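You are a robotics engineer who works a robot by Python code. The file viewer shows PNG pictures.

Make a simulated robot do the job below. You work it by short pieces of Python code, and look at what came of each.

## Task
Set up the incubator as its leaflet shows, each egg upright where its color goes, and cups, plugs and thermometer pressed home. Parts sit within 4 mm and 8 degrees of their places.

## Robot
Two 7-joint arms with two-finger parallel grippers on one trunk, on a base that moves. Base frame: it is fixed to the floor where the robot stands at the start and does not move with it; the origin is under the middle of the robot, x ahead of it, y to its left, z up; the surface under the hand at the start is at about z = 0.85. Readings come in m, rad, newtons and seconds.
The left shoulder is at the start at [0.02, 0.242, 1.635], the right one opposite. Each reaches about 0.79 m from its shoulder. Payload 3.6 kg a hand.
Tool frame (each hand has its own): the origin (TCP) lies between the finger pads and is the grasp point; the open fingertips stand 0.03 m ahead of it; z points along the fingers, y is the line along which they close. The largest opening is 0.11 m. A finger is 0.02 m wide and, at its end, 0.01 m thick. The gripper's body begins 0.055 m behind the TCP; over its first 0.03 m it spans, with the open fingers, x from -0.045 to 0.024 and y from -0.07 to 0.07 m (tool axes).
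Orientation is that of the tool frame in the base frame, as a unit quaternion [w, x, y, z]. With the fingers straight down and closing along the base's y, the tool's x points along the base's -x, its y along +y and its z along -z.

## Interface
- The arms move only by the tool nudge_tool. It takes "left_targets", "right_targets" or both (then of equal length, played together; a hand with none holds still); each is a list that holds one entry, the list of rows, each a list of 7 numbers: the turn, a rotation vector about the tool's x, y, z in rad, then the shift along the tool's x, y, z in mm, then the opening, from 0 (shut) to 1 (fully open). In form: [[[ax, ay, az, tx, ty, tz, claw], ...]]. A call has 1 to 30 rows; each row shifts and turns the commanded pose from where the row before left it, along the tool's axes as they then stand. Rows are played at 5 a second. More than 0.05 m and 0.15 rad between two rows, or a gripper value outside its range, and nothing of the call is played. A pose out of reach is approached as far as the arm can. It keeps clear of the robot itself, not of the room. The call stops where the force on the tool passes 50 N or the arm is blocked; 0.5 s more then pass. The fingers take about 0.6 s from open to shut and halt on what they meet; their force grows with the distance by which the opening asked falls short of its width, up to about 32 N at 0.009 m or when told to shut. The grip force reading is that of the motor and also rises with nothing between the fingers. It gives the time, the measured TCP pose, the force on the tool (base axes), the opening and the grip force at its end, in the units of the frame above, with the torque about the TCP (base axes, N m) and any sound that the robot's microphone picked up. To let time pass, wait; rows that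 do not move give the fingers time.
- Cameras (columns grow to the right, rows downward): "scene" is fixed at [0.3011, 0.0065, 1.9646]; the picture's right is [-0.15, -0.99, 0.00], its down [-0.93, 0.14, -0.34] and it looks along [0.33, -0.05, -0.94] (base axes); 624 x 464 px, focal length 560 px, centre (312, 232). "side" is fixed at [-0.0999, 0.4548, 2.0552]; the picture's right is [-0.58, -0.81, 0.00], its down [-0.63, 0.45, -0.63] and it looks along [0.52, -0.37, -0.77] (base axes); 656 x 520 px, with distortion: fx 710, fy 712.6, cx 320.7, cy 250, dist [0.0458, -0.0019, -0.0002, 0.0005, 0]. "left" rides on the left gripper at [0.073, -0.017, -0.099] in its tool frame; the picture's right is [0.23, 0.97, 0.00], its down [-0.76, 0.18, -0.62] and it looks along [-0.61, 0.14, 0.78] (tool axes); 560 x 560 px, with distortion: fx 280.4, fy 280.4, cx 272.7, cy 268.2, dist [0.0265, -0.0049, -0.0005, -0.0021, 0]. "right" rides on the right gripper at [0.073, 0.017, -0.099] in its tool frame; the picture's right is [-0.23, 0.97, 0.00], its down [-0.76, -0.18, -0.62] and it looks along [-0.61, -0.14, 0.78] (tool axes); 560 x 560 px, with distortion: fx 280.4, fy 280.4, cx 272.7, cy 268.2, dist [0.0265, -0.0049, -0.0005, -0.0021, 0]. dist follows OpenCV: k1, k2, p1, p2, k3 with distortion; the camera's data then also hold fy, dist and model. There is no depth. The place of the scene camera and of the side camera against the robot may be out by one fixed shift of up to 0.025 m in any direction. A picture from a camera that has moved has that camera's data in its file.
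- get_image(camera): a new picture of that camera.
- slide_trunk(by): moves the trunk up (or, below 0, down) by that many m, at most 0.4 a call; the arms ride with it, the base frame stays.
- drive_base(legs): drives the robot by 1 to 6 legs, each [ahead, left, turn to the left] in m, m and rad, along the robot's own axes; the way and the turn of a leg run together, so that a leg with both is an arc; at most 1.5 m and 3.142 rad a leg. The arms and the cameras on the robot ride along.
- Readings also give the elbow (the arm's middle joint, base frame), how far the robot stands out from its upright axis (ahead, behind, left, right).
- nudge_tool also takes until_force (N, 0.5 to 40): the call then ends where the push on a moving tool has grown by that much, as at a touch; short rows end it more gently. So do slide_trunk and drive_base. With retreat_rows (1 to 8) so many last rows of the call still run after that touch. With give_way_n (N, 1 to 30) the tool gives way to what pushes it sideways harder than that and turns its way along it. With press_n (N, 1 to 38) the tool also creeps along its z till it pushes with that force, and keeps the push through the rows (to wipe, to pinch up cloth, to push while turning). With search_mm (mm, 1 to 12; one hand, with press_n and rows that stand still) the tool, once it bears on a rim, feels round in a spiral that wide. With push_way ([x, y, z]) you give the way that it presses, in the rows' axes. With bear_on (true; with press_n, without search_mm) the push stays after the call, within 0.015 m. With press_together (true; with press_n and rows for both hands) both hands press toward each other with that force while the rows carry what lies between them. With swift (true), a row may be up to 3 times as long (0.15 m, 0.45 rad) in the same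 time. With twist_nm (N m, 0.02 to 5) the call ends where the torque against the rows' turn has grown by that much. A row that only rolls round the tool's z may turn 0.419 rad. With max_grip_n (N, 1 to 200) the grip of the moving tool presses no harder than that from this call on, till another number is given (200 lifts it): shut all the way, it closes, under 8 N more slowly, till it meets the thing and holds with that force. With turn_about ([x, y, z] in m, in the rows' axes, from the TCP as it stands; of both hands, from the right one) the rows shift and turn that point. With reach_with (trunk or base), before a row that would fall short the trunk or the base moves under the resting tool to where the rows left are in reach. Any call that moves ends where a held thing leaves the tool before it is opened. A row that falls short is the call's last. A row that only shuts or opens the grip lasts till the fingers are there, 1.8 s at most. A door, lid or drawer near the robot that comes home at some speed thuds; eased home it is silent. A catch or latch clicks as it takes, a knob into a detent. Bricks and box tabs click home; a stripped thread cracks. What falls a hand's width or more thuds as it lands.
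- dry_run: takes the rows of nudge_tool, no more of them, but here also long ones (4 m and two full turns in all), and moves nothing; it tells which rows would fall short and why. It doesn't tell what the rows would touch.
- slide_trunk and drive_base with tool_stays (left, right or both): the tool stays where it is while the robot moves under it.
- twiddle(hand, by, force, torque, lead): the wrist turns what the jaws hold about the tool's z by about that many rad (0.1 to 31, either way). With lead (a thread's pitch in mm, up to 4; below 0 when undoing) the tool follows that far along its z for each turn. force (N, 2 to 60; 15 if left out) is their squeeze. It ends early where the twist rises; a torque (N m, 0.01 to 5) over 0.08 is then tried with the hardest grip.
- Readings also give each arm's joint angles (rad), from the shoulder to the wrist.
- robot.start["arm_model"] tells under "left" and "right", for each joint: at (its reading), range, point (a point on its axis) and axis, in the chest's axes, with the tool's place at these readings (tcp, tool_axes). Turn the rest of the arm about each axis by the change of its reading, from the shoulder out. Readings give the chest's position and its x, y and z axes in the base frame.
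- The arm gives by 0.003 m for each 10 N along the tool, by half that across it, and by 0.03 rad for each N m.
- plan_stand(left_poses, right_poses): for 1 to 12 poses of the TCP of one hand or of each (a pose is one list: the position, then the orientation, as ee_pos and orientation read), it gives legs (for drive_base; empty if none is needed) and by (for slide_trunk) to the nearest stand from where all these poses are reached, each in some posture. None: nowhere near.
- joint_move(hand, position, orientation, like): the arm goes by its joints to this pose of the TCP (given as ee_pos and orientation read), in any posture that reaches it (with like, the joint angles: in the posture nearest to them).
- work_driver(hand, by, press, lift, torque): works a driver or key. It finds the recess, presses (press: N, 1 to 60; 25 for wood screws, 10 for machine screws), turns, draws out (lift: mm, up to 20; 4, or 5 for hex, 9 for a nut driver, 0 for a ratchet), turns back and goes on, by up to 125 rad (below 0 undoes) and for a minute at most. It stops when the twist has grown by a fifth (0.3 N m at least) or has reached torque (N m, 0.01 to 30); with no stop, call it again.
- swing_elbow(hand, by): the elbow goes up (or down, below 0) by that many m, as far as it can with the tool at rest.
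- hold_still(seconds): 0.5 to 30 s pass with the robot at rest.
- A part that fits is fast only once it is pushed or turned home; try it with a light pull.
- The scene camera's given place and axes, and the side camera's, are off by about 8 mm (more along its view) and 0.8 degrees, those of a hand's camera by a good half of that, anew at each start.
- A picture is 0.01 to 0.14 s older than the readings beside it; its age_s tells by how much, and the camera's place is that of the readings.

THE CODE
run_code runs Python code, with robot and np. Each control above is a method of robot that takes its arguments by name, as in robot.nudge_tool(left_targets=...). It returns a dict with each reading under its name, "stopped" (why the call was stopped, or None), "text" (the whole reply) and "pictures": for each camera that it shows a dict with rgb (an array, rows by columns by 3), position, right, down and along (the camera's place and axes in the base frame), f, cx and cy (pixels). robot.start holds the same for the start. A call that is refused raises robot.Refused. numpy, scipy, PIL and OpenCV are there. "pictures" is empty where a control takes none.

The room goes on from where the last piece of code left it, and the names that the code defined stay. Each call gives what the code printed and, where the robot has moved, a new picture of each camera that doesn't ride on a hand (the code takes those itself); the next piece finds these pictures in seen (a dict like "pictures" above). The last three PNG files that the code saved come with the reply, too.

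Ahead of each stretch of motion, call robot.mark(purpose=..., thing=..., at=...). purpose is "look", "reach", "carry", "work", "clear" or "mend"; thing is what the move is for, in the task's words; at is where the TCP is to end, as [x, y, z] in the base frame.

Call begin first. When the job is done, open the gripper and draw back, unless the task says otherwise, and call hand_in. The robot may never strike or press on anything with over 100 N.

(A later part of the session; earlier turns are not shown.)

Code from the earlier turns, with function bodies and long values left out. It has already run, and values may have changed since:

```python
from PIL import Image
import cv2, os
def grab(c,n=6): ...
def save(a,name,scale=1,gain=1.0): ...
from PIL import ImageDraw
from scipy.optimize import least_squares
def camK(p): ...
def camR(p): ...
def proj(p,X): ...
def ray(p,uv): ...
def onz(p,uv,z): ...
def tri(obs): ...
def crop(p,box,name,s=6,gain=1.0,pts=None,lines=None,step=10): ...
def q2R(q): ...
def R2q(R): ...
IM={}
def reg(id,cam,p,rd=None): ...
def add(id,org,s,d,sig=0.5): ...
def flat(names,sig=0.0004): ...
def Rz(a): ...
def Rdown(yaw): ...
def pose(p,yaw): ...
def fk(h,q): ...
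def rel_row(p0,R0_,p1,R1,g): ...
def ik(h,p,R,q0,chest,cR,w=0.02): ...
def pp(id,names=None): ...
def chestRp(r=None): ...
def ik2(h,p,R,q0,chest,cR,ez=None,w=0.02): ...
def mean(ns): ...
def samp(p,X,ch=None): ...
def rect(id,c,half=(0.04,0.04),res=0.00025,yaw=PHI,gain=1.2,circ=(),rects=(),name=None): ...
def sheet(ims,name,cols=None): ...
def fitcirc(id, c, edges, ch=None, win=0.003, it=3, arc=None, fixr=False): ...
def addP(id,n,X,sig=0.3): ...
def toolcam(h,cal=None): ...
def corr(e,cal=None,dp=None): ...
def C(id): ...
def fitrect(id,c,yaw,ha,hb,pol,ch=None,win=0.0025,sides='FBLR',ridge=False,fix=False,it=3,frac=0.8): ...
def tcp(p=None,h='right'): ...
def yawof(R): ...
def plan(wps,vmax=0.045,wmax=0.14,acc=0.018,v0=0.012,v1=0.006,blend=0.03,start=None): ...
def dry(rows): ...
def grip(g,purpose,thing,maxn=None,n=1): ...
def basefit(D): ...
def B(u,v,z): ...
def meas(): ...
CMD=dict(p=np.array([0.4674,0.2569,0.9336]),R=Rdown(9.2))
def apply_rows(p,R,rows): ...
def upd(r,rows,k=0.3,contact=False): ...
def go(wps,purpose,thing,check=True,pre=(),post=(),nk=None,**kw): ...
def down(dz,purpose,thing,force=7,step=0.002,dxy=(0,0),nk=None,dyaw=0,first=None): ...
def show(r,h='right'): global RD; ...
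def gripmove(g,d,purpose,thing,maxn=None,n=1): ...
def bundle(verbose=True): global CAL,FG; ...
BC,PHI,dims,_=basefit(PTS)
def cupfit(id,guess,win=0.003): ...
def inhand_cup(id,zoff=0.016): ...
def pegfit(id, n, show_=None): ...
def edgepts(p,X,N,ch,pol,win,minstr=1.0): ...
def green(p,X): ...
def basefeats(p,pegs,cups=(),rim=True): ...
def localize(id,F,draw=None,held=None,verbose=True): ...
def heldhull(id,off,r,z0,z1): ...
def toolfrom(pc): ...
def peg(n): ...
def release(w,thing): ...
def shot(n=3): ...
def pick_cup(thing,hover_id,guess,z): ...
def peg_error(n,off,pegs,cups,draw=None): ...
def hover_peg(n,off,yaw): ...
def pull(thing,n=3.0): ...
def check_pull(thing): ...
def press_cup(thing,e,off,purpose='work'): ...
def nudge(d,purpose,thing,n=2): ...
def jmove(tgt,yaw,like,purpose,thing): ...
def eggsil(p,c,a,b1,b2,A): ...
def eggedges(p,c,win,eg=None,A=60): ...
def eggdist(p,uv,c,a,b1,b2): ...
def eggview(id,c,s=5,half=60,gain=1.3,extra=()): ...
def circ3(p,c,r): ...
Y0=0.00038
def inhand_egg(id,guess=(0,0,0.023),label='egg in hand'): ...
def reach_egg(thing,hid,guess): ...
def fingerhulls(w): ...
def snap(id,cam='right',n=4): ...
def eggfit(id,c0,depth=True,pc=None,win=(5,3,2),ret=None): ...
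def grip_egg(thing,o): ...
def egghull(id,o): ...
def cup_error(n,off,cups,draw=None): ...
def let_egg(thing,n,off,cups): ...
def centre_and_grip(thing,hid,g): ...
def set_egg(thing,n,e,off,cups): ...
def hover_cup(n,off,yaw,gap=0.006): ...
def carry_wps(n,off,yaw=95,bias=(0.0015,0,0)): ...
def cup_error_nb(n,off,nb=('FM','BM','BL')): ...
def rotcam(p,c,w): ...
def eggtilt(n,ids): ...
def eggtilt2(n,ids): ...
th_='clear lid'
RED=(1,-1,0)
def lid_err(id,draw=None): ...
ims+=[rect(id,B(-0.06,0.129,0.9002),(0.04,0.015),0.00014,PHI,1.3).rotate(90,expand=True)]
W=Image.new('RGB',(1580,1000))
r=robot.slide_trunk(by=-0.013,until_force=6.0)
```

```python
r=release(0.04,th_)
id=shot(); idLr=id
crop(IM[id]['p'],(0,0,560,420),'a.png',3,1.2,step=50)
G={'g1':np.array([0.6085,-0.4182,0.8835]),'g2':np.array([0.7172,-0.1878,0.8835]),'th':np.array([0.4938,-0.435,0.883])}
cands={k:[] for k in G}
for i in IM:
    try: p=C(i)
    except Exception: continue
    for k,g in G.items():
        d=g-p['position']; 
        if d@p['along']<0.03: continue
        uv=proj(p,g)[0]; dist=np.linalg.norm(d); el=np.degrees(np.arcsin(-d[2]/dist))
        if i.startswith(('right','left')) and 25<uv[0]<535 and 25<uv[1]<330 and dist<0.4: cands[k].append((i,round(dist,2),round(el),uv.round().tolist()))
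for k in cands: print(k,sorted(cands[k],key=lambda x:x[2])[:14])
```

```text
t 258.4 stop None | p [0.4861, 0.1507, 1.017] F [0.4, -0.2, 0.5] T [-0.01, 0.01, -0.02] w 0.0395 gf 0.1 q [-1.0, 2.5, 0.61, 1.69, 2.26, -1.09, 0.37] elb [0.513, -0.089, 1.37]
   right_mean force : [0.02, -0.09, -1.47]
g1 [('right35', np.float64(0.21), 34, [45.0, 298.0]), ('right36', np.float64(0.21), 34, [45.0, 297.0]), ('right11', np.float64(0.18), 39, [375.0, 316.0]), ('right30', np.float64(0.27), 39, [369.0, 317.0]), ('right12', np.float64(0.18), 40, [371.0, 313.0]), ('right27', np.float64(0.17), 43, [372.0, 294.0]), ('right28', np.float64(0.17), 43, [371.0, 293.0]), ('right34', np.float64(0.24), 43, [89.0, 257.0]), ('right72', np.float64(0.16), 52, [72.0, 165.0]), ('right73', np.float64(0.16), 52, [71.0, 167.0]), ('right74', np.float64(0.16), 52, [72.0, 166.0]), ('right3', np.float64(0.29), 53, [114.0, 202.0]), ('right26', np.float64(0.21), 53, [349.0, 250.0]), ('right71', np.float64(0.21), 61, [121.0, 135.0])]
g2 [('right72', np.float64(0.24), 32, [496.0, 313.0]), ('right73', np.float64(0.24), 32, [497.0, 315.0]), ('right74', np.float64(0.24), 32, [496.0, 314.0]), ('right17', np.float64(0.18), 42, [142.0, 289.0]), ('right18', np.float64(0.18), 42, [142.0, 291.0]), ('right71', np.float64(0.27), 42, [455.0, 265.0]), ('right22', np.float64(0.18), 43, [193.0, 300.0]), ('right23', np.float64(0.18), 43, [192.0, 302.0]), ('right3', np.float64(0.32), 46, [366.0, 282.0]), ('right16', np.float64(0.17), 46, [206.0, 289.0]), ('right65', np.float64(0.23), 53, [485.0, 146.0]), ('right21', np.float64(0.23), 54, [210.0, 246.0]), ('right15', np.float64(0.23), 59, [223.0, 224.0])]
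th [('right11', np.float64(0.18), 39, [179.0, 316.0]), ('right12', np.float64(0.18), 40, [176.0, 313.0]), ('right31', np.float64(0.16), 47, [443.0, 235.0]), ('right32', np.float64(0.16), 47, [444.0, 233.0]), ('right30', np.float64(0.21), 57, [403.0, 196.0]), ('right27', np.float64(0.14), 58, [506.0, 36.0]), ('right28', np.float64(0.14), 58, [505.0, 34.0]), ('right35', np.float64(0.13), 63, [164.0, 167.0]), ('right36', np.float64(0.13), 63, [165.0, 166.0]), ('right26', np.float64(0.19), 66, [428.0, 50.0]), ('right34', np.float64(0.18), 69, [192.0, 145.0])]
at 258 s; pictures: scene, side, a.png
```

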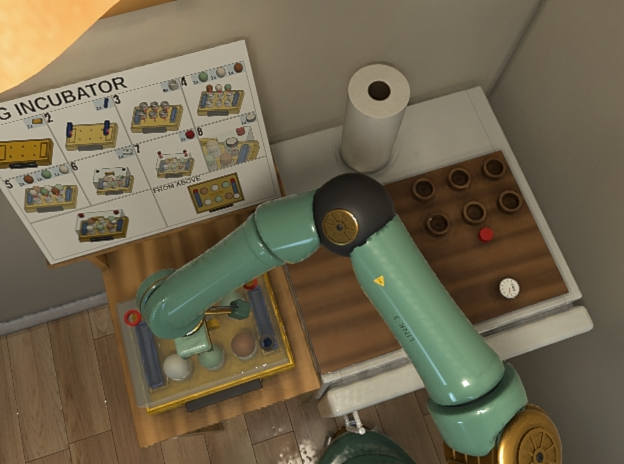

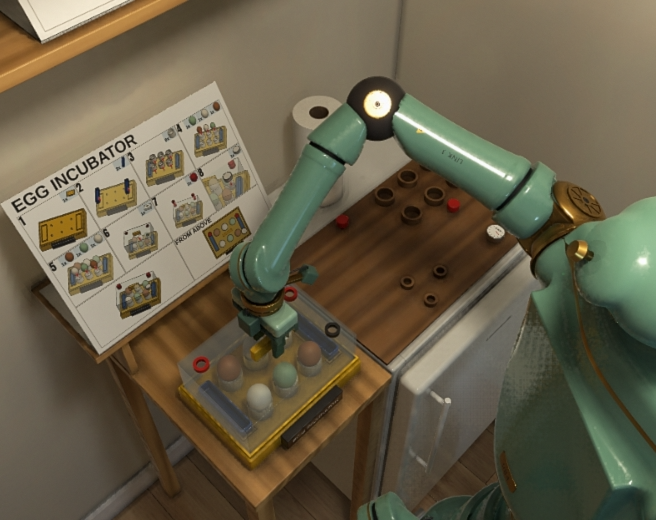

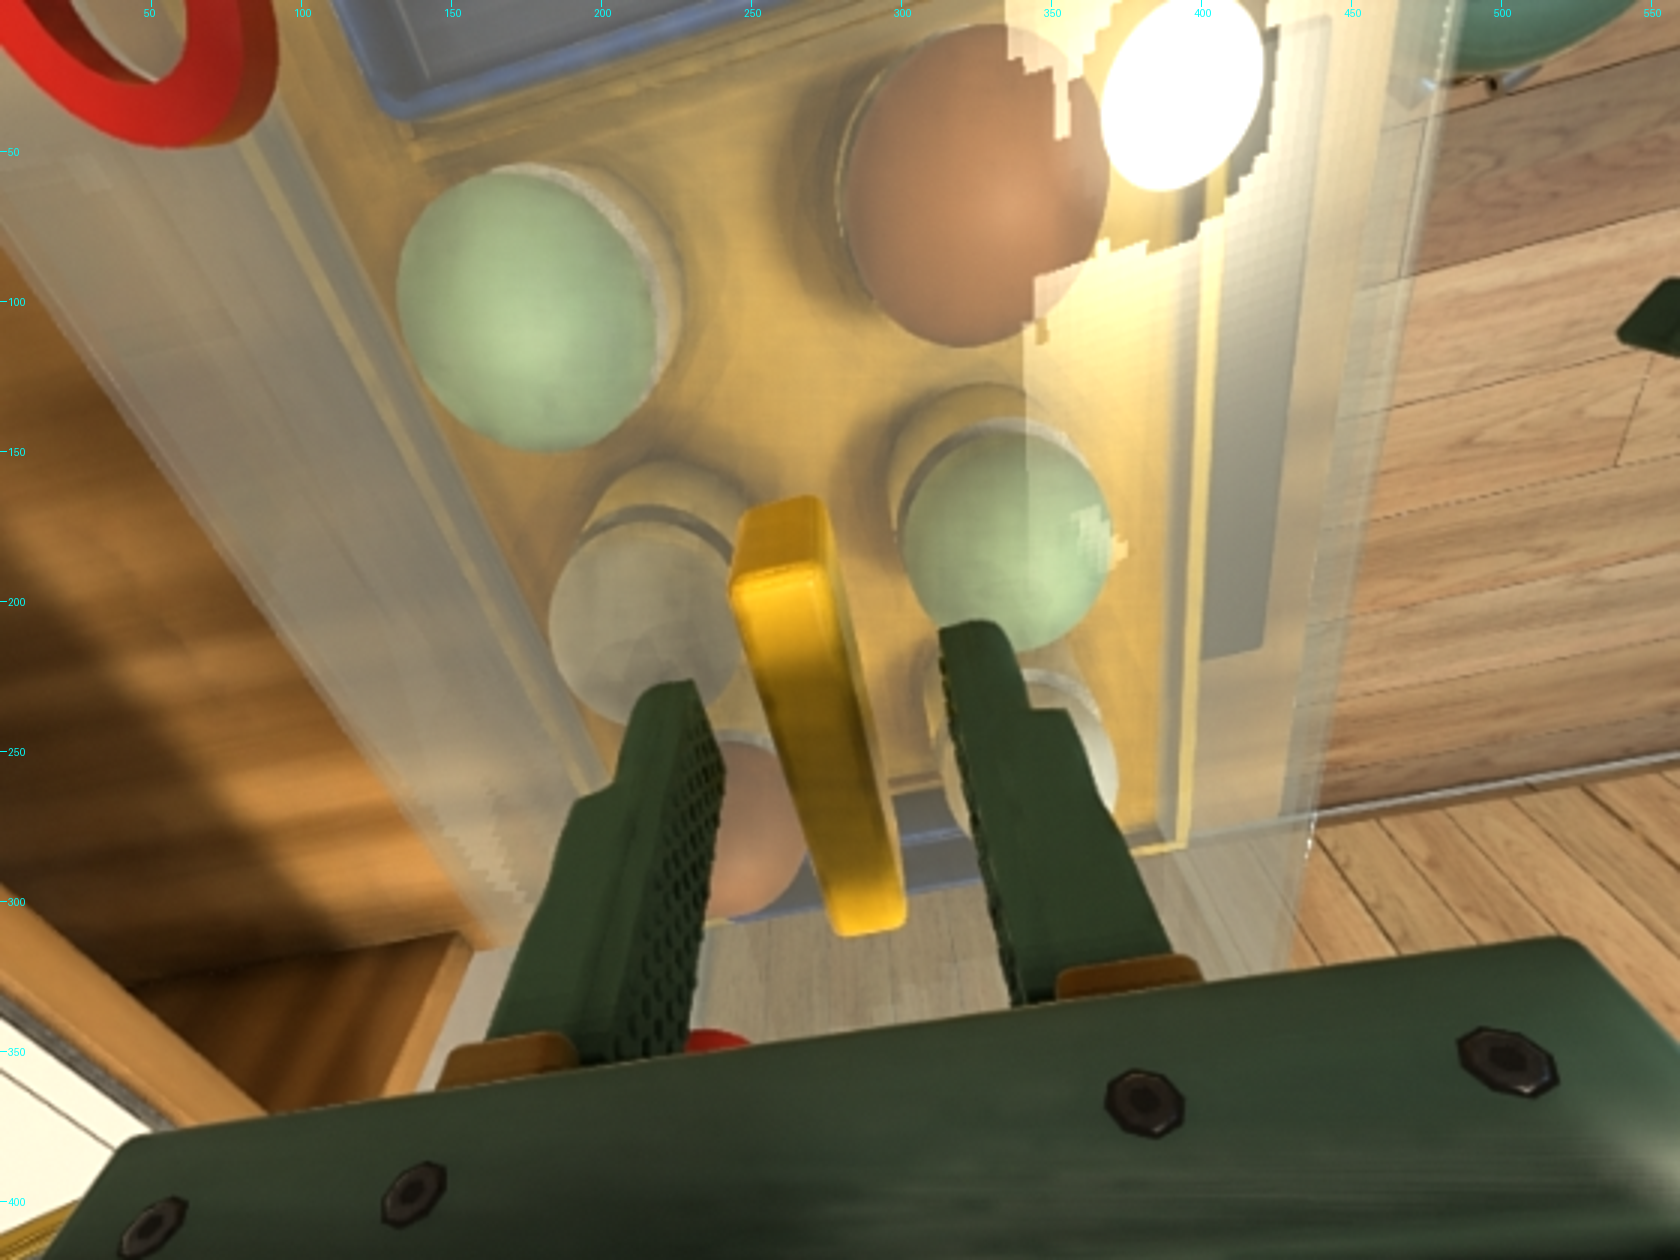

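```python
def sideview(id,c,half=0.028,res=0.00014,gain=1.5,ticks=True):
    # virtual orthographic-like view on the plane through c facing the camera
    p=C(id); d=c-p['position']; d/=np.linalg.norm(d); rt=np.cross(d,[0,0,1]); rt/=np.linalg.norm(rt); up=np.cross(rt,d)
    a=np.arange(half,-half,-res); X=c+a[:,None,None]*up-a[None,:,None]*rt
    uv=proj(p,X.reshape(-1,3)).reshape(len(a),len(a),2).astype(np.float32)
    o=cv2.remap(p['rgb'].astype(np.float32),uv[...,0],uv[...,1],cv2.INTER_CUBIC)
    im=Image.fromarray(np.clip(o*gain,0,255).astype(np.uint8)); dr=ImageDraw.Draw(im); dr.text((3,3),id+' el %.0f'%np.degrees(np.arcsin(-d[2])),fill=(0,255,255))
    def to(Xs):
        v=Xs-p['position']; t=((c-p['position'])@d)/(v@d); Y=p['position']+v*t[:,None]-c
        return np.c_[(half+Y@rt)/res,(half-Y@up)/res]
    return im,to
def circ3(c,r): A=np.radians(np.arange(0,361,10)); return np.array(c)+np.c_[np.cos(A),np.sin(A),0*A]*r
L=[('g1','right35'),('g1','right11'),('g1','right27'),('g1','right72'),('g2','right72'),('g2','right17'),('g2','right22'),('g2','right16'),('th','right11'),('th','right31'),('th','right27'),('th','right35')]
W=Image.new('RGB',(1600,1200))
for k,(n,i) in enumerate(L):
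    im,to=sideview(i,G[n]-[0,0,0.01]); W.paste(im,(400*(k%4),400*(k//4)))
W.save('a.png')
```

```text
at 258 s; pictures: a.png
```

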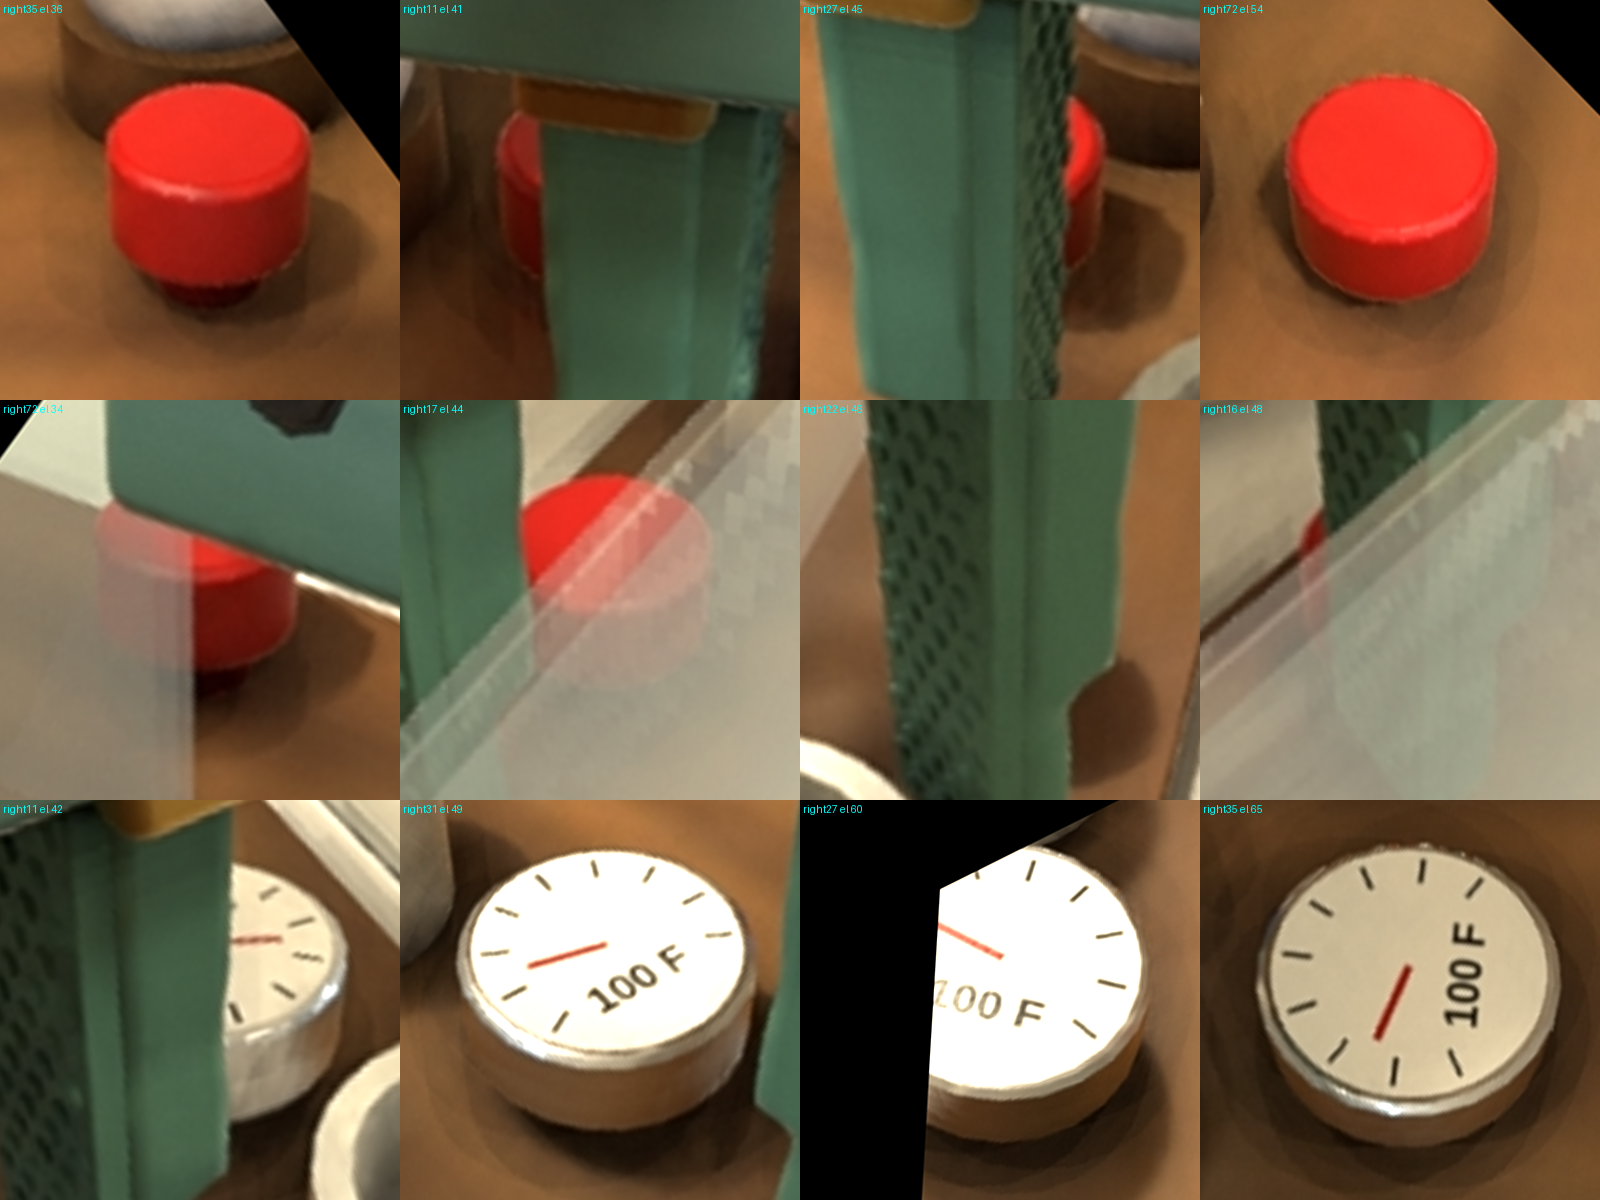

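```python
print([k for k in IM if not k.startswith('right')])
snap('scene_l','scene',2); snap('side_l','side',2)
p,R=meas(); TW=np.array([0.845,-0.218])
def ov(id,box,s,name,circs):
    pc=C(id); a=pc['rgb'][box[1]:box[3],box[0]:box[2]]; im=Image.fromarray(np.clip(a*1.4,0,255).astype(np.uint8)).resize((a.shape[1]*s,a.shape[0]*s),Image.BICUBIC); d=ImageDraw.Draw(im)
    for X,col in circs:
        uv=(proj(pc,X)+0.5-box[:2])*s; d.line([tuple(x) for x in uv],fill=col)
    im.save(name)
cs=[(circ3([p[0],p[1],p[2]+h],0.05),(255,0,255)) for h in (0.10,0.135,0.19)]+[(circ3([*TW,z],0.055),(0,255,255)) for z in (0.852,1.08)]+[(circ3(G['g2'],0.0135),(255,255,0)),(circ3(G['g2']+[0,0,0.1965],0.06),(255,255,0))]
ov('scene_l',(100,50,430,380),4,'a.png',cs); ov('side_l',(170,70,420,380),4,'b.png',cs)
```

```text
['scene0', 'side0', 'left0', 'side1', 'scene1', 'scene3', 'side3', 'side8', 'scene11', 'scene16', 'side16']
at 258 s; pictures: a.png, b.png
```

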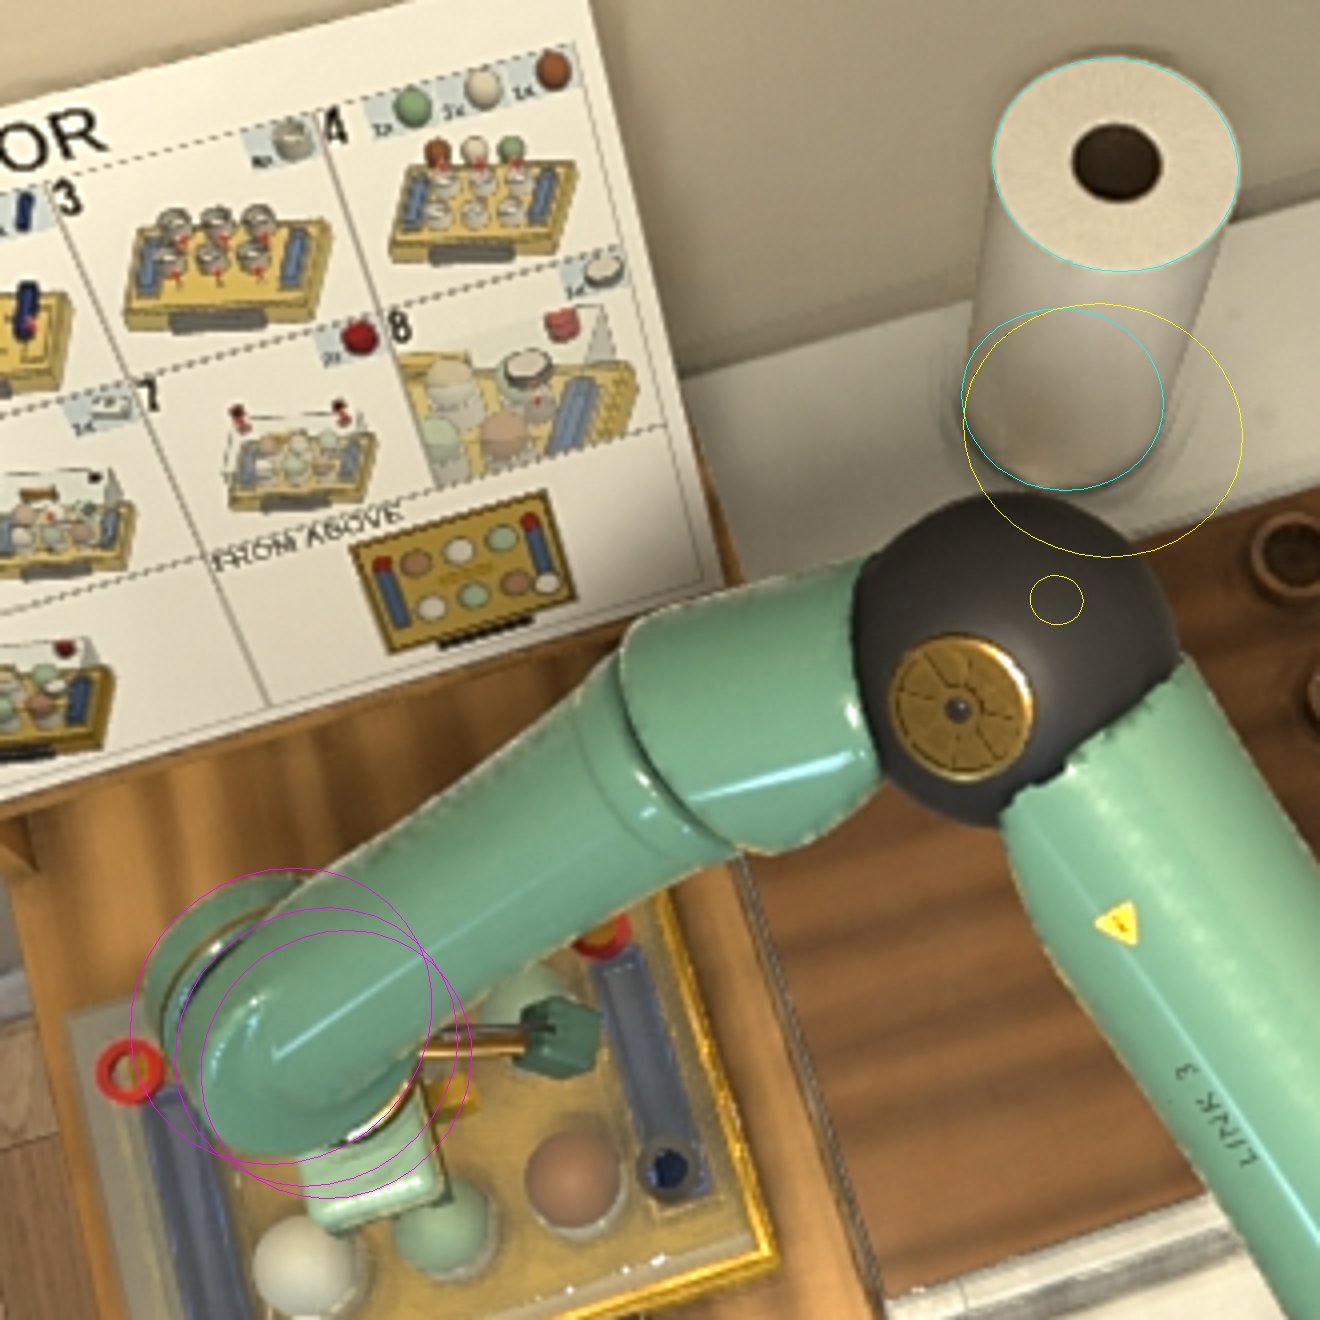

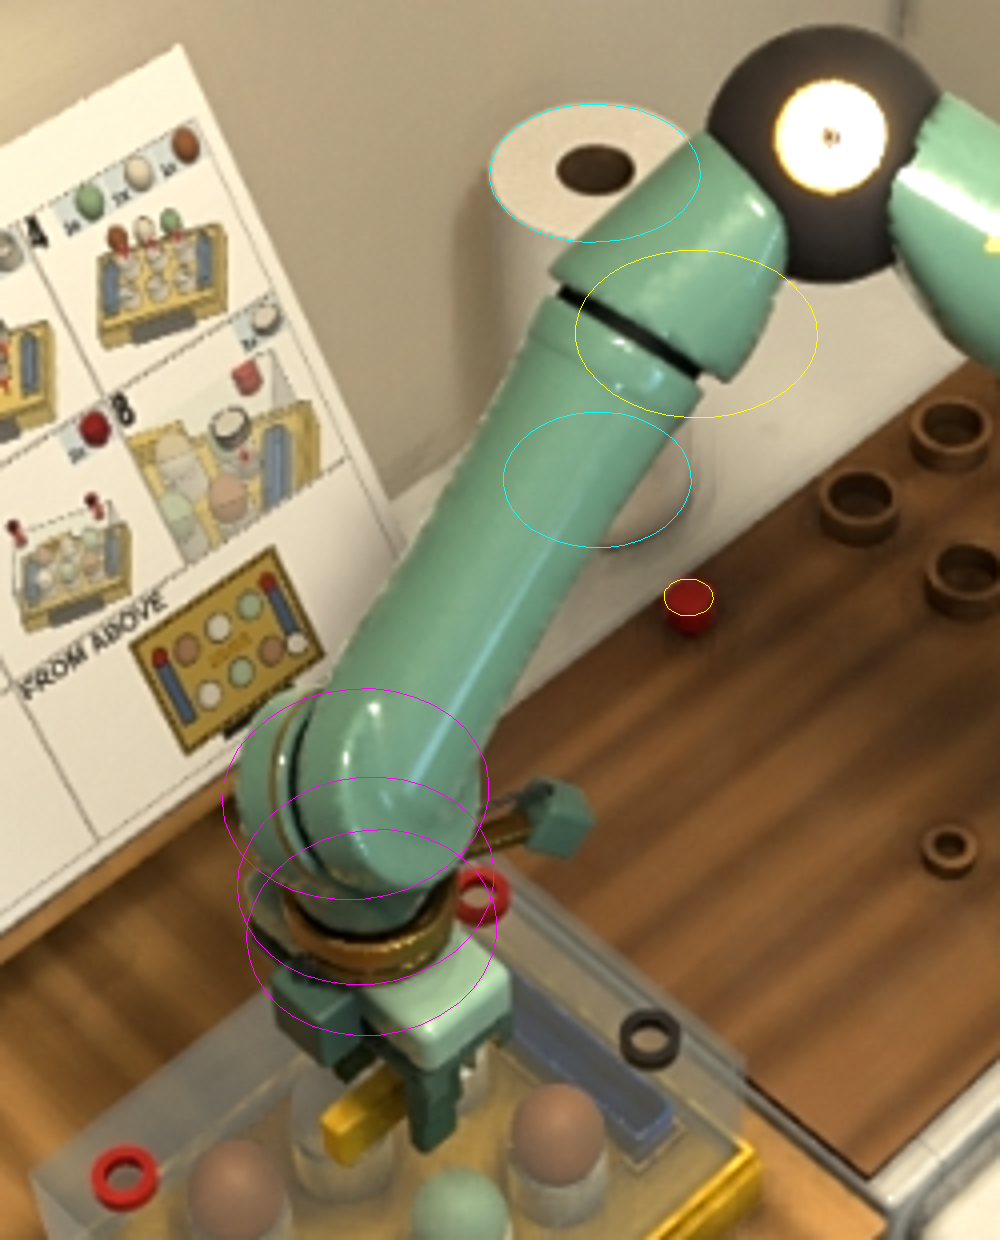

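```python
RZ=0.892+(0.9568-0.8604)
RG={'RL':B(0.0545,0.104,RZ),'RR':B(0.0545,-0.104,RZ),'BK':B(-0.0545,-0.104,RZ)}; print(RG)
for n,ch_ in (('RL',RED),('RR',RED),('BK',None)):
    try: print(n,fitcirc('side_l',RG[n],[(0.014,-1 if ch_ else 1)],ch=ch_,fixr=True))
    except Exception as ex: print(n,ex)
p0=CMD['p'].copy(); g=G['g2']
wps=[([p0[0],p0[1],1.065],99,None),([0.60,-0.11,1.06],45,0.045),([g[0]-0.01,g[1],0.99],10,None),([g[0],g[1],0.942],9,None)]
rows,Q=plan(wps,acc=0.012,v0=0.008,blend=0.025); print(len(rows)); print(dry(rows)[:600])
for n in ('RL','RR'):
    t=RG[n]
    w2=wps+[([g[0],g[1],0.90],9,None),([g[0],g[1],0.98],9,None),([0.60,-0.10,1.075],50,None),([t[0],t[1],1.075],95,None),([t[0],t[1],1.01],95,None)]
    rows2,Q2=plan(w2,vmax=0.065,wmax=0.2,acc=0.05,v0=0.05,v1=0.05,blend=0.005); print(n,len(rows2)); print(dry(rows2)[:900])
```

```text
{'RL': array([0.52227377, 0.26346933, 0.9884    ]), 'RR': array([0.55564523, 0.05816384, 0.9884    ]), 'BK': array([0.44805726, 0.04067591, 0.9884    ])}
RL (array([0.52241531, 0.26282748, 0.9884    ]), array([0.014]), np.float64(0.2640877030492782), 72)
RR (array([0.5535824 , 0.05788273, 0.9884    ]), array([0.014]), np.float64(0.5957448480582352), 65)
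BK (array([0.44659706, 0.03980656, 0.9884    ]), array([0.014]), np.float64(0.3628646994780814), 59)
17
every row is in reach
RL 22
every row is in reach
RR 20
every row is in reach
at 258 s; pictures: scene, side
```

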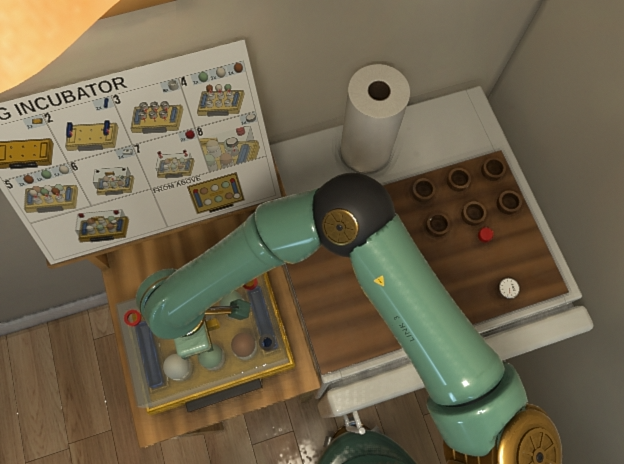

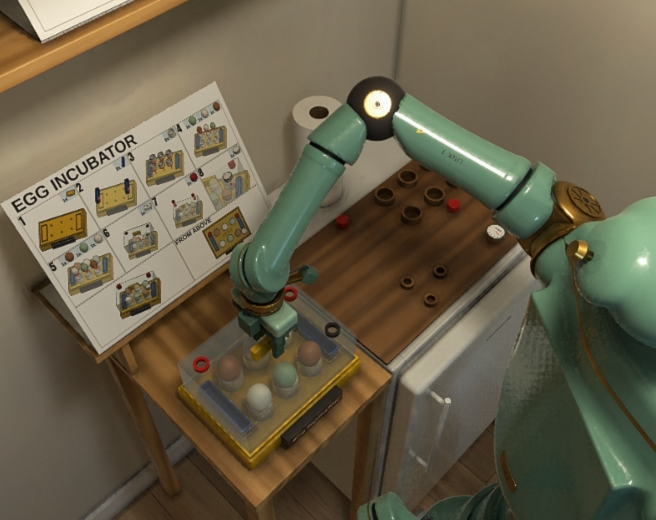

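```python
th_='red plug (back left)'; g=G['g1']
wps=[([p0[0],p0[1],1.068],99,None),([0.54,-0.10,1.06],60,0.046),([g[0]-0.005,g[1]+0.035,1.0],12,None),([g[0],g[1],0.94],10,None)]
rows,Q=plan(wps,acc=0.012,v0=0.008,blend=0.025); print(len(rows)); t=RG['RL']
w2=wps+[([g[0],g[1],0.90],9,None),([g[0],g[1],0.98],9,None),([0.56,-0.10,1.075],55,None),([t[0],t[1],1.075],95,None),([t[0],t[1],1.01],95,None)]
rows2,Q2=plan(w2,vmax=0.075,wmax=0.2,acc=0.05,v0=0.05,v1=0.05,blend=0.005); tx=dry(rows2); print(len(rows2),tx[:900])
assert 'short' not in tx
r=go(wps,'reach',th_,acc=0.012,v0=0.008,blend=0.025)
hid=shot(); print(hid)
crop(IM[hid]['p'],(140,90,420,330),'a.png',5,1.2,step=20)
```

```text
19
22 every row is in reach
t 262.7 stop None | p [0.6095, -0.4185, 0.9386] F [1.1, -0.8, -0.7] T [-0.02, 0.0, 0.0] w 0.0457 gf 0.0 q [0.85, 2.15, -1.9, 1.74, 2.25, -0.64, 0.3] elb [0.448, -0.442, 1.366]
   meas [ 0.6093 -0.4188  0.939 ] yaw 10.13 tilt [-0.19 -0.04] | cmd est [ 0.6087 -0.4184  0.9397] 10.04
right102
at 263 s; pictures: scene, side, a.png
```

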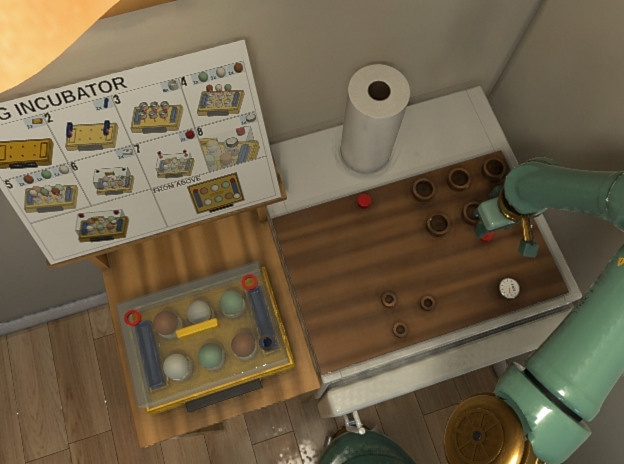

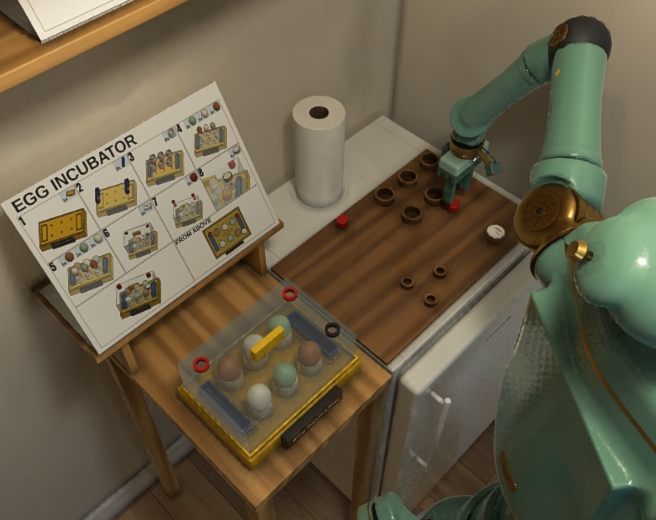

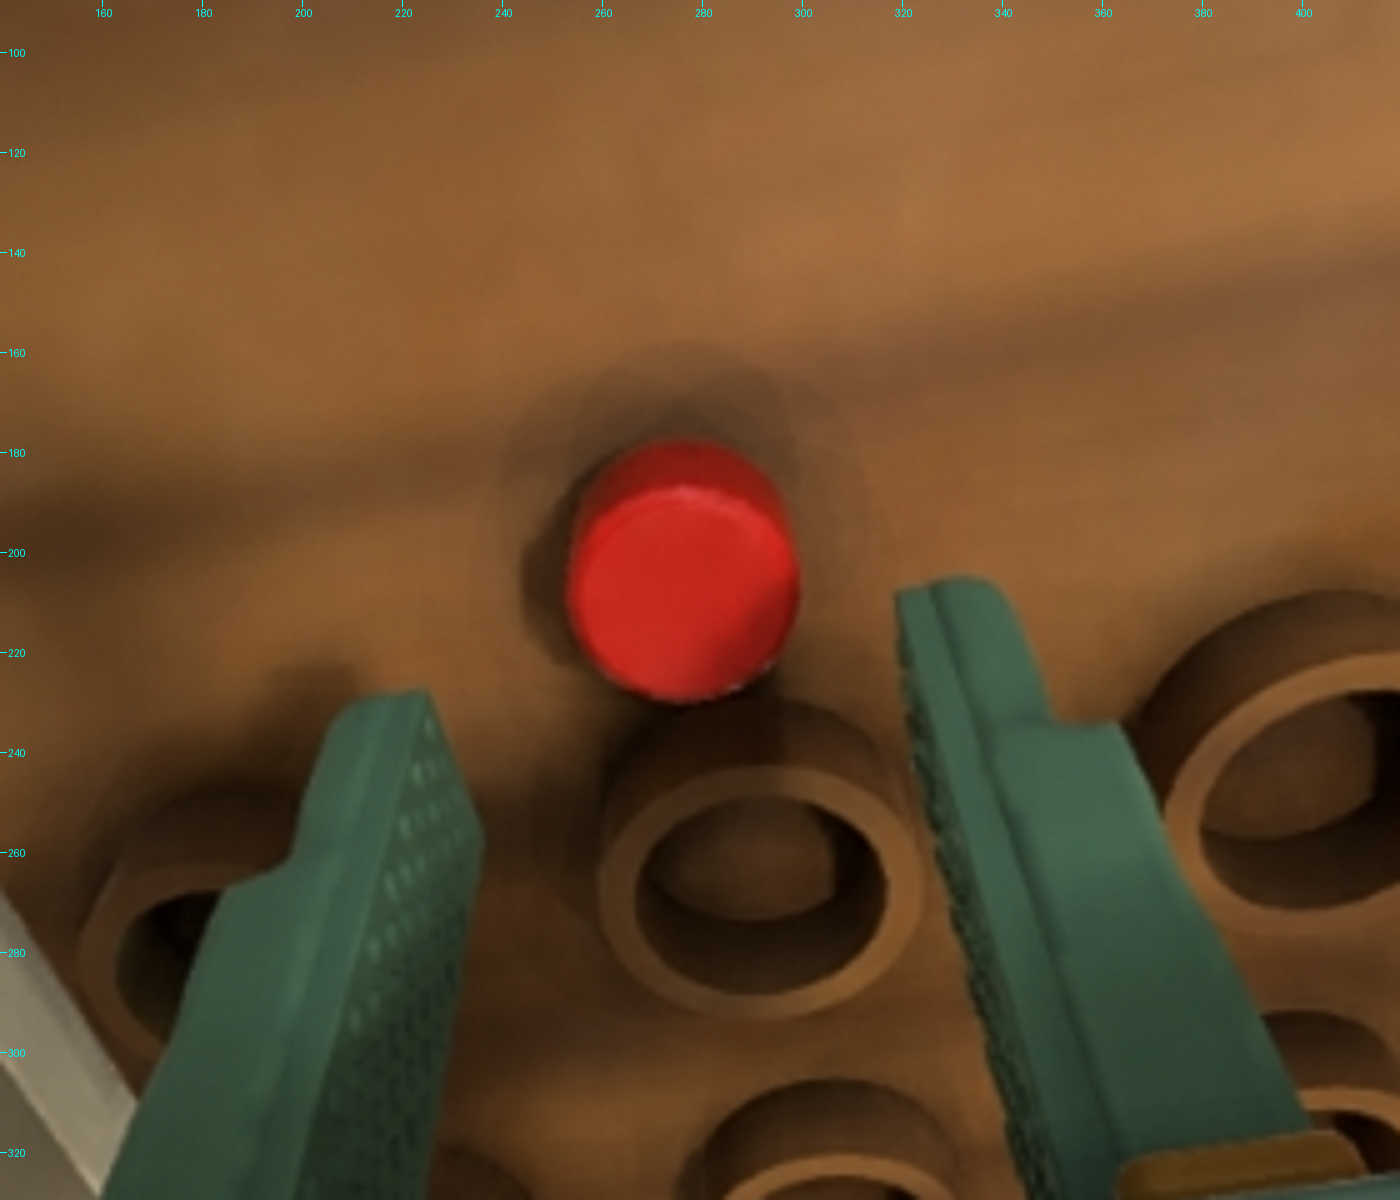

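```python
from scipy.ndimage import map_coordinates, gaussian_filter1d
def cylpts(c,r,h,bv=0.001,ax=None):
    A=np.radians(np.arange(0,360,4)); D=np.c_[np.cos(A),np.sin(A),0*A]; X=[]
    for rr,z in ((r-bv,0),(r-0.3*bv,-0.3*bv),(r,-bv),(r,-h+bv),(r-0.3*bv,-h+0.3*bv),(r-bv,-h)): X.append(D*rr+[0,0,z])
    X=np.concatenate(X)
    if ax is not None: X=X@ax.T
    return X+c
def hullN(p,X):
    uv=proj(p,X); H=uv[cv2.convexHull(uv.astype(np.float32),returnPoints=False)[:,0]]
    E=np.roll(H,-1,0)-H; L=np.linalg.norm(E,axis=1); k=L>1e-6; N=np.c_[E[k,1],-E[k,0]]/L[k,None]; H=H[k]
    N*=np.sign(((H-H.mean(0))*N).sum(1))[:,None]; return H,N
def sdist(HN,uv): H,N=HN; return (uv@N.T-(H*N).sum(1)).max(1)
def chroma(p,mode):
    a=p['rgb'].astype(np.float32)
    if mode=='red': return (a[...,0]-a[...,1])/(a[...,0]+a[...,1]+12)
    if mode=='gray': return np.log(a.mean(2)+8)
def siledges(p,HN,win,mode,pol=-1,excl=(),n=90,thr=0.0):
    H,N=HN; Hc=np.r_[H,H[:1]]; S=np.r_[0,np.cumsum(np.linalg.norm(np.diff(Hc,axis=0),axis=1))]; s=np.linspace(0,S[-1],n,endpoint=False)
    P=np.c_[np.interp(s,S,Hc[:,0]),np.interp(s,S,Hc[:,1])]; Nn=N[np.clip(np.searchsorted(S,s,'right')-1,0,len(N)-1)]
    t=np.arange(-win,win+0.01,0.1); Y=P[:,None]+t[None,:,None]*Nn[:,None]
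    v=map_coordinates(chroma(p,mode),[Y[...,1],Y[...,0]],order=1,cval=np.nan); ok=~np.isnan(v).any(1)
    g=gaussian_filter1d(np.nan_to_num(v),5,axis=1,order=1,mode='nearest'); g=np.abs(g) if pol==0 else g*pol
    m=g.argmax(1); ok&=(m>1)&(m<len(t)-2)&(g.max(1)>thr); uv=Y[np.arange(n),m]
    for h in excl: ok&=np.array([cv2.pointPolygonTest(h,(float(q[0]),float(q[1])),True)<-2.0 for q in uv])
    return uv[ok]
def cylfit(id,c,r,h,mode='red',pol=-1,bv=0.001,fitz=True,excl=None,wins=(6,3,2),draw=None,pc=None,ax=None,thr=0.003):
    p=pc or C(id); c=np.array(c,float); c0=c.copy(); excl=fingerhulls(IM[id].get('w',0.05)) if excl is None else excl
    for w in wins:
        uv=siledges(p,hullN(p,cylpts(c,r,h,bv,ax)),w,mode,pol,excl,thr=thr)
        s=least_squares(lambda x:np.r_[sdist(hullN(p,cylpts(x,r,h,bv,ax)),uv),(x[2]-c0[2])*(50 if fitz else 1e6)],c,loss='cauchy',f_scale=0.4,x_scale=0.001,diff_step=1e-5); c=s.x
    if draw: m=proj(p,c)[0].round().astype(int); crop(p,(max(0,m[0]-70),max(0,m[1]-75),m[0]+70,m[1]+45),draw,9,1.4,pts=uv[np.abs(s.fun[:-1])<0.6],step=20)
    return c,round(float(np.median(np.abs(s.fun))),2),int((np.abs(s.fun)<0.6).sum()),uv
PR,PH=0.0137,0.016
ids=['right35','right72','right86','right87',hid]; D=[]
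for i in ids:
    c,e_,m,uv=cylfit(i,G['g1'],PR,PH,fitz=False,excl=fingerhulls(IM[i].get('w',0.06))); print(i,c.round(4),e_,m); D.append((C(i),uv))
f=lambda x:np.concatenate([sdist(hullN(p,cylpts(x[:3]+x[5+3*k:8+3*k],x[3],x[4])),uv)/0.2 for k,(p,uv) in enumerate(D)]+[x[5:]/0.0006])
s=least_squares(f,np.r_[G['g1'],PR,PH,np.zeros(3*len(D))]+1e-4,loss='cauchy',f_scale=2,x_scale=0.001); print(s.x[:5].round(5),(s.x[5:]*1000).round(1),np.median(np.abs(s.fun)))
```

```text
right35 [ 0.6118 -0.4189  0.8835] 0.43 55
right72 [ 0.6099 -0.4186  0.8835] 0.3 79
right86 [ 0.6085 -0.4187  0.8835] 0.31 73
right87 [ 0.609  -0.418   0.8835] 0.47 69
right102 [ 0.6086 -0.4178  0.8835] 0.16 74
[ 0.60894 -0.41836  0.88466  0.01373  0.01612] [ 0.1 -0.9  0.7  0.9  0.  -0.6 -0.6 -0.3  0.6 -0.2  0.4  0.   0.   0.5
 -1.9] 1.1190923332181058
at 263 s; pictures: none, as the robot has not moved
```

```python
PZ=0.884
def inhand_cyl(id,r,h,guess,label='in hand',**kw):
    p,R=tcp(IM[id]['p']); c,e_,m,uv=cylfit(id,p+R@np.array(guess),r,h,ax=R@np.diag([1,-1,-1]),**kw); o=R.T@(c-p); print(label,(o*1000).round(2),'res',e_,m); return o,e_,m
def reach_cyl(thing,hid,g,r,h,**kw):
    p,R=tcp(IM[hid]['p']); c,e_,m,uv=cylfit(hid,g,r,h,fitz=False,**kw); print('seen',c.round(4),e_,m)
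    assert e_<0.5 and m>35
    t=CMD['p'].copy(); t[:2]+=0.85*(c-R[:,1]*Y0-p)[:2]; t[2]=g[2]+0.0175
    go([(t,None,None)],'reach',thing,v0=0.008,v1=0.003,acc=0.006)
    id=shot(); p,R=tcp(IM[id]['p']); o,e_,m=inhand_cyl(id,r,h,R.T@(c-p),'before closing',fitz=False,draw='a.png',**kw)
    assert e_<0.5 and m>35 and np.abs(o[:2]).max()<0.004
    return id,o
id,o=reach_cyl(th_,hid,np.r_[G['g1'][:2],PZ],PR,PH)
print(inhand_cyl(id,PR,PH,o,'free z'))
```

```text
seen [ 0.6084 -0.4178  0.884 ] 0.18 73
t 264.3 stop None | p [0.6078, -0.4179, 0.9009] F [-0.3, -0.1, 0.5] T [0.02, -0.01, 0.0] w 0.0457 gf 0.0 q [0.88, 2.04, -2.01, 1.68, 2.23, -0.54, 0.27] elb [0.464, -0.436, 1.344]
   meas [ 0.6075 -0.4184  0.9008] yaw 10.19 tilt [-0.25 -0.08] | cmd est [ 0.608  -0.4178  0.9013] 10.08
before closing [-1.44  0.   16.63] res 0.4 57
free z [-2.2 -0.1 18.1] res 0.23 68
(array([-0.00220375, -0.00010136,  0.01810288]), 0.23, 68)
at 264 s; pictures: scene, side, a.png
```

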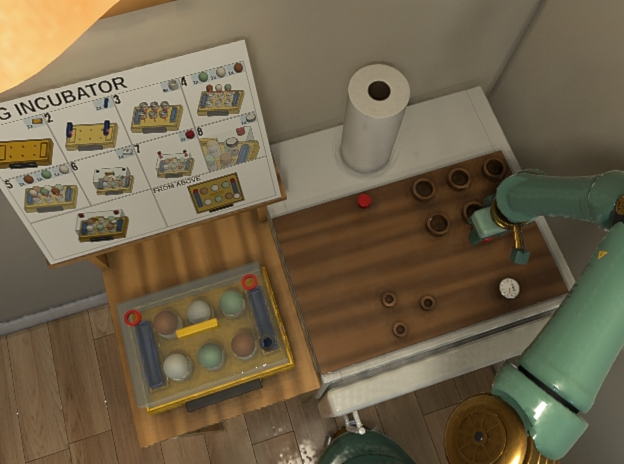

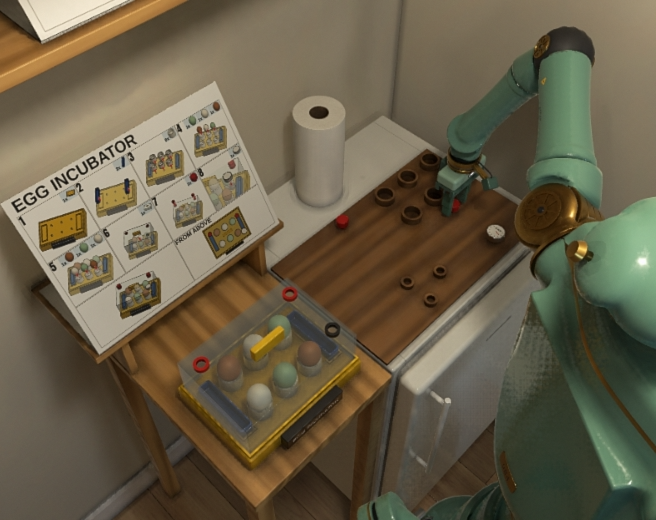

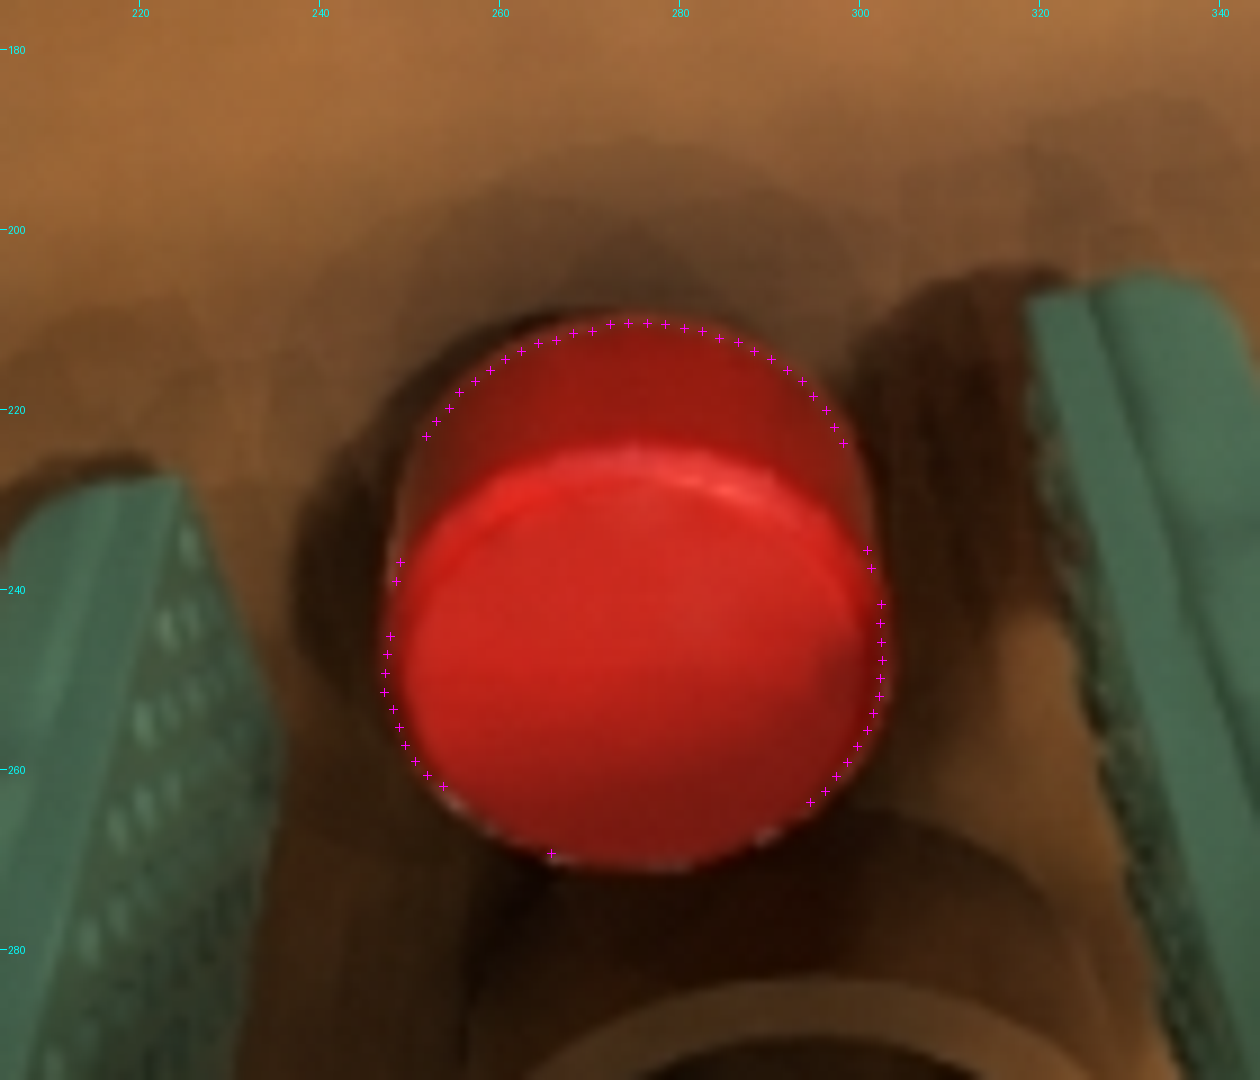

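```python
r=gripmove(0,None,'reach',th_,30)
idP=shot(); p,R=tcp(IM[idP]['p']); zt=(p[2]+r['right_ee_pos'][2])/2-PZ
off,e_,m=inhand_cyl(idP,PR,PH,[o[0],o[1],zt],fitz=False,draw='a.png')
def ring_wps(n,off,yaw,gap=0.014,bias=(0,0,0),h=0.016):
    t=RG[n]-Rdown(yaw)@[off[0],off[1],0]+bias; t[2]=RZ+0.008+h+off[2]+gap; p0=CMD['p'].copy()
    return t,p0
t,p0=ring_wps('RL',off,90)
wps=[([p0[0],p0[1],0.97],None,None),([0.565,-0.10,1.075],50,None),([t[0]+0.003,t[1]-0.02,1.075],90,None),(t,90,None)]
rows,Q=plan(wps,acc=0.012,v0=0.008,v1=0.004,blend=0.025); print(len(rows),t); print(dry(rows+[[0,0,0,0,0,15,0]]*2)[:900]); print(Q[:,:4].round(3))
```

```text
t 264.9 stop None | p [0.6086, -0.4171, 0.9016] F [-0.3, 0.4, 0.4] T [-0.02, 0.04, 0.0] w 0.0258 gf 31.8 q [0.88, 2.04, -2.0, 1.68, 2.23, -0.55, 0.27] elb [0.465, -0.44, 1.341]
   right_mean force : [-0.23, 0.22, 0.09]
   meas [ 0.6089 -0.4175  0.9015] yaw 10.23 tilt [-0.2  -0.08] | cmd est [ 0.6083 -0.4177  0.9014] 10.13
in hand [-1.4   0.38 17.53] res 0.29 43
22 [0.52265329 0.26206651 1.04393036]
every row is in reach
[[ 0.609 -0.418  0.909 10.239]
 [ 0.609 -0.418  0.928 10.239]
 [ 0.608 -0.416  0.958 10.487]
 [ 0.604 -0.384  0.981 14.48 ]
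 [ 0.598 -0.344  0.994 19.494]
 [ 0.593 -0.304  1.008 24.509]
 [ 0.587 -0.264  1.021 29.523]
 [ 0.582 -0.224  1.034 34.538]
 [ 0.576 -0.183  1.047 39.552]
 [ 0.571 -0.143  1.061 44.567]
 [ 0.565 -0.103  1.072 49.593]
 [ 0.56  -0.061  1.075 54.58 ]
 [ 0.556 -0.019  1.075 59.523]
 [ 0.551  0.024  1.075 64.467]
 [ 0.546  0.066  1.075 69.411]
 [ 0.541  0.108  1.075 74.355]
 [ 0.536  0.151  1.075 79.298]
 [ 0.531  0.193  1.075 84.242]
 [ 0.527  0.23   1.074 88.527]
 [ 0.524  0.252  1.06  89.997]
 [ 0.523  0.26   1.047 90.   ]
 [ 0.523  0.262  1.044 90.   ]]
at 265 s; pictures: scene, side, a.png
```

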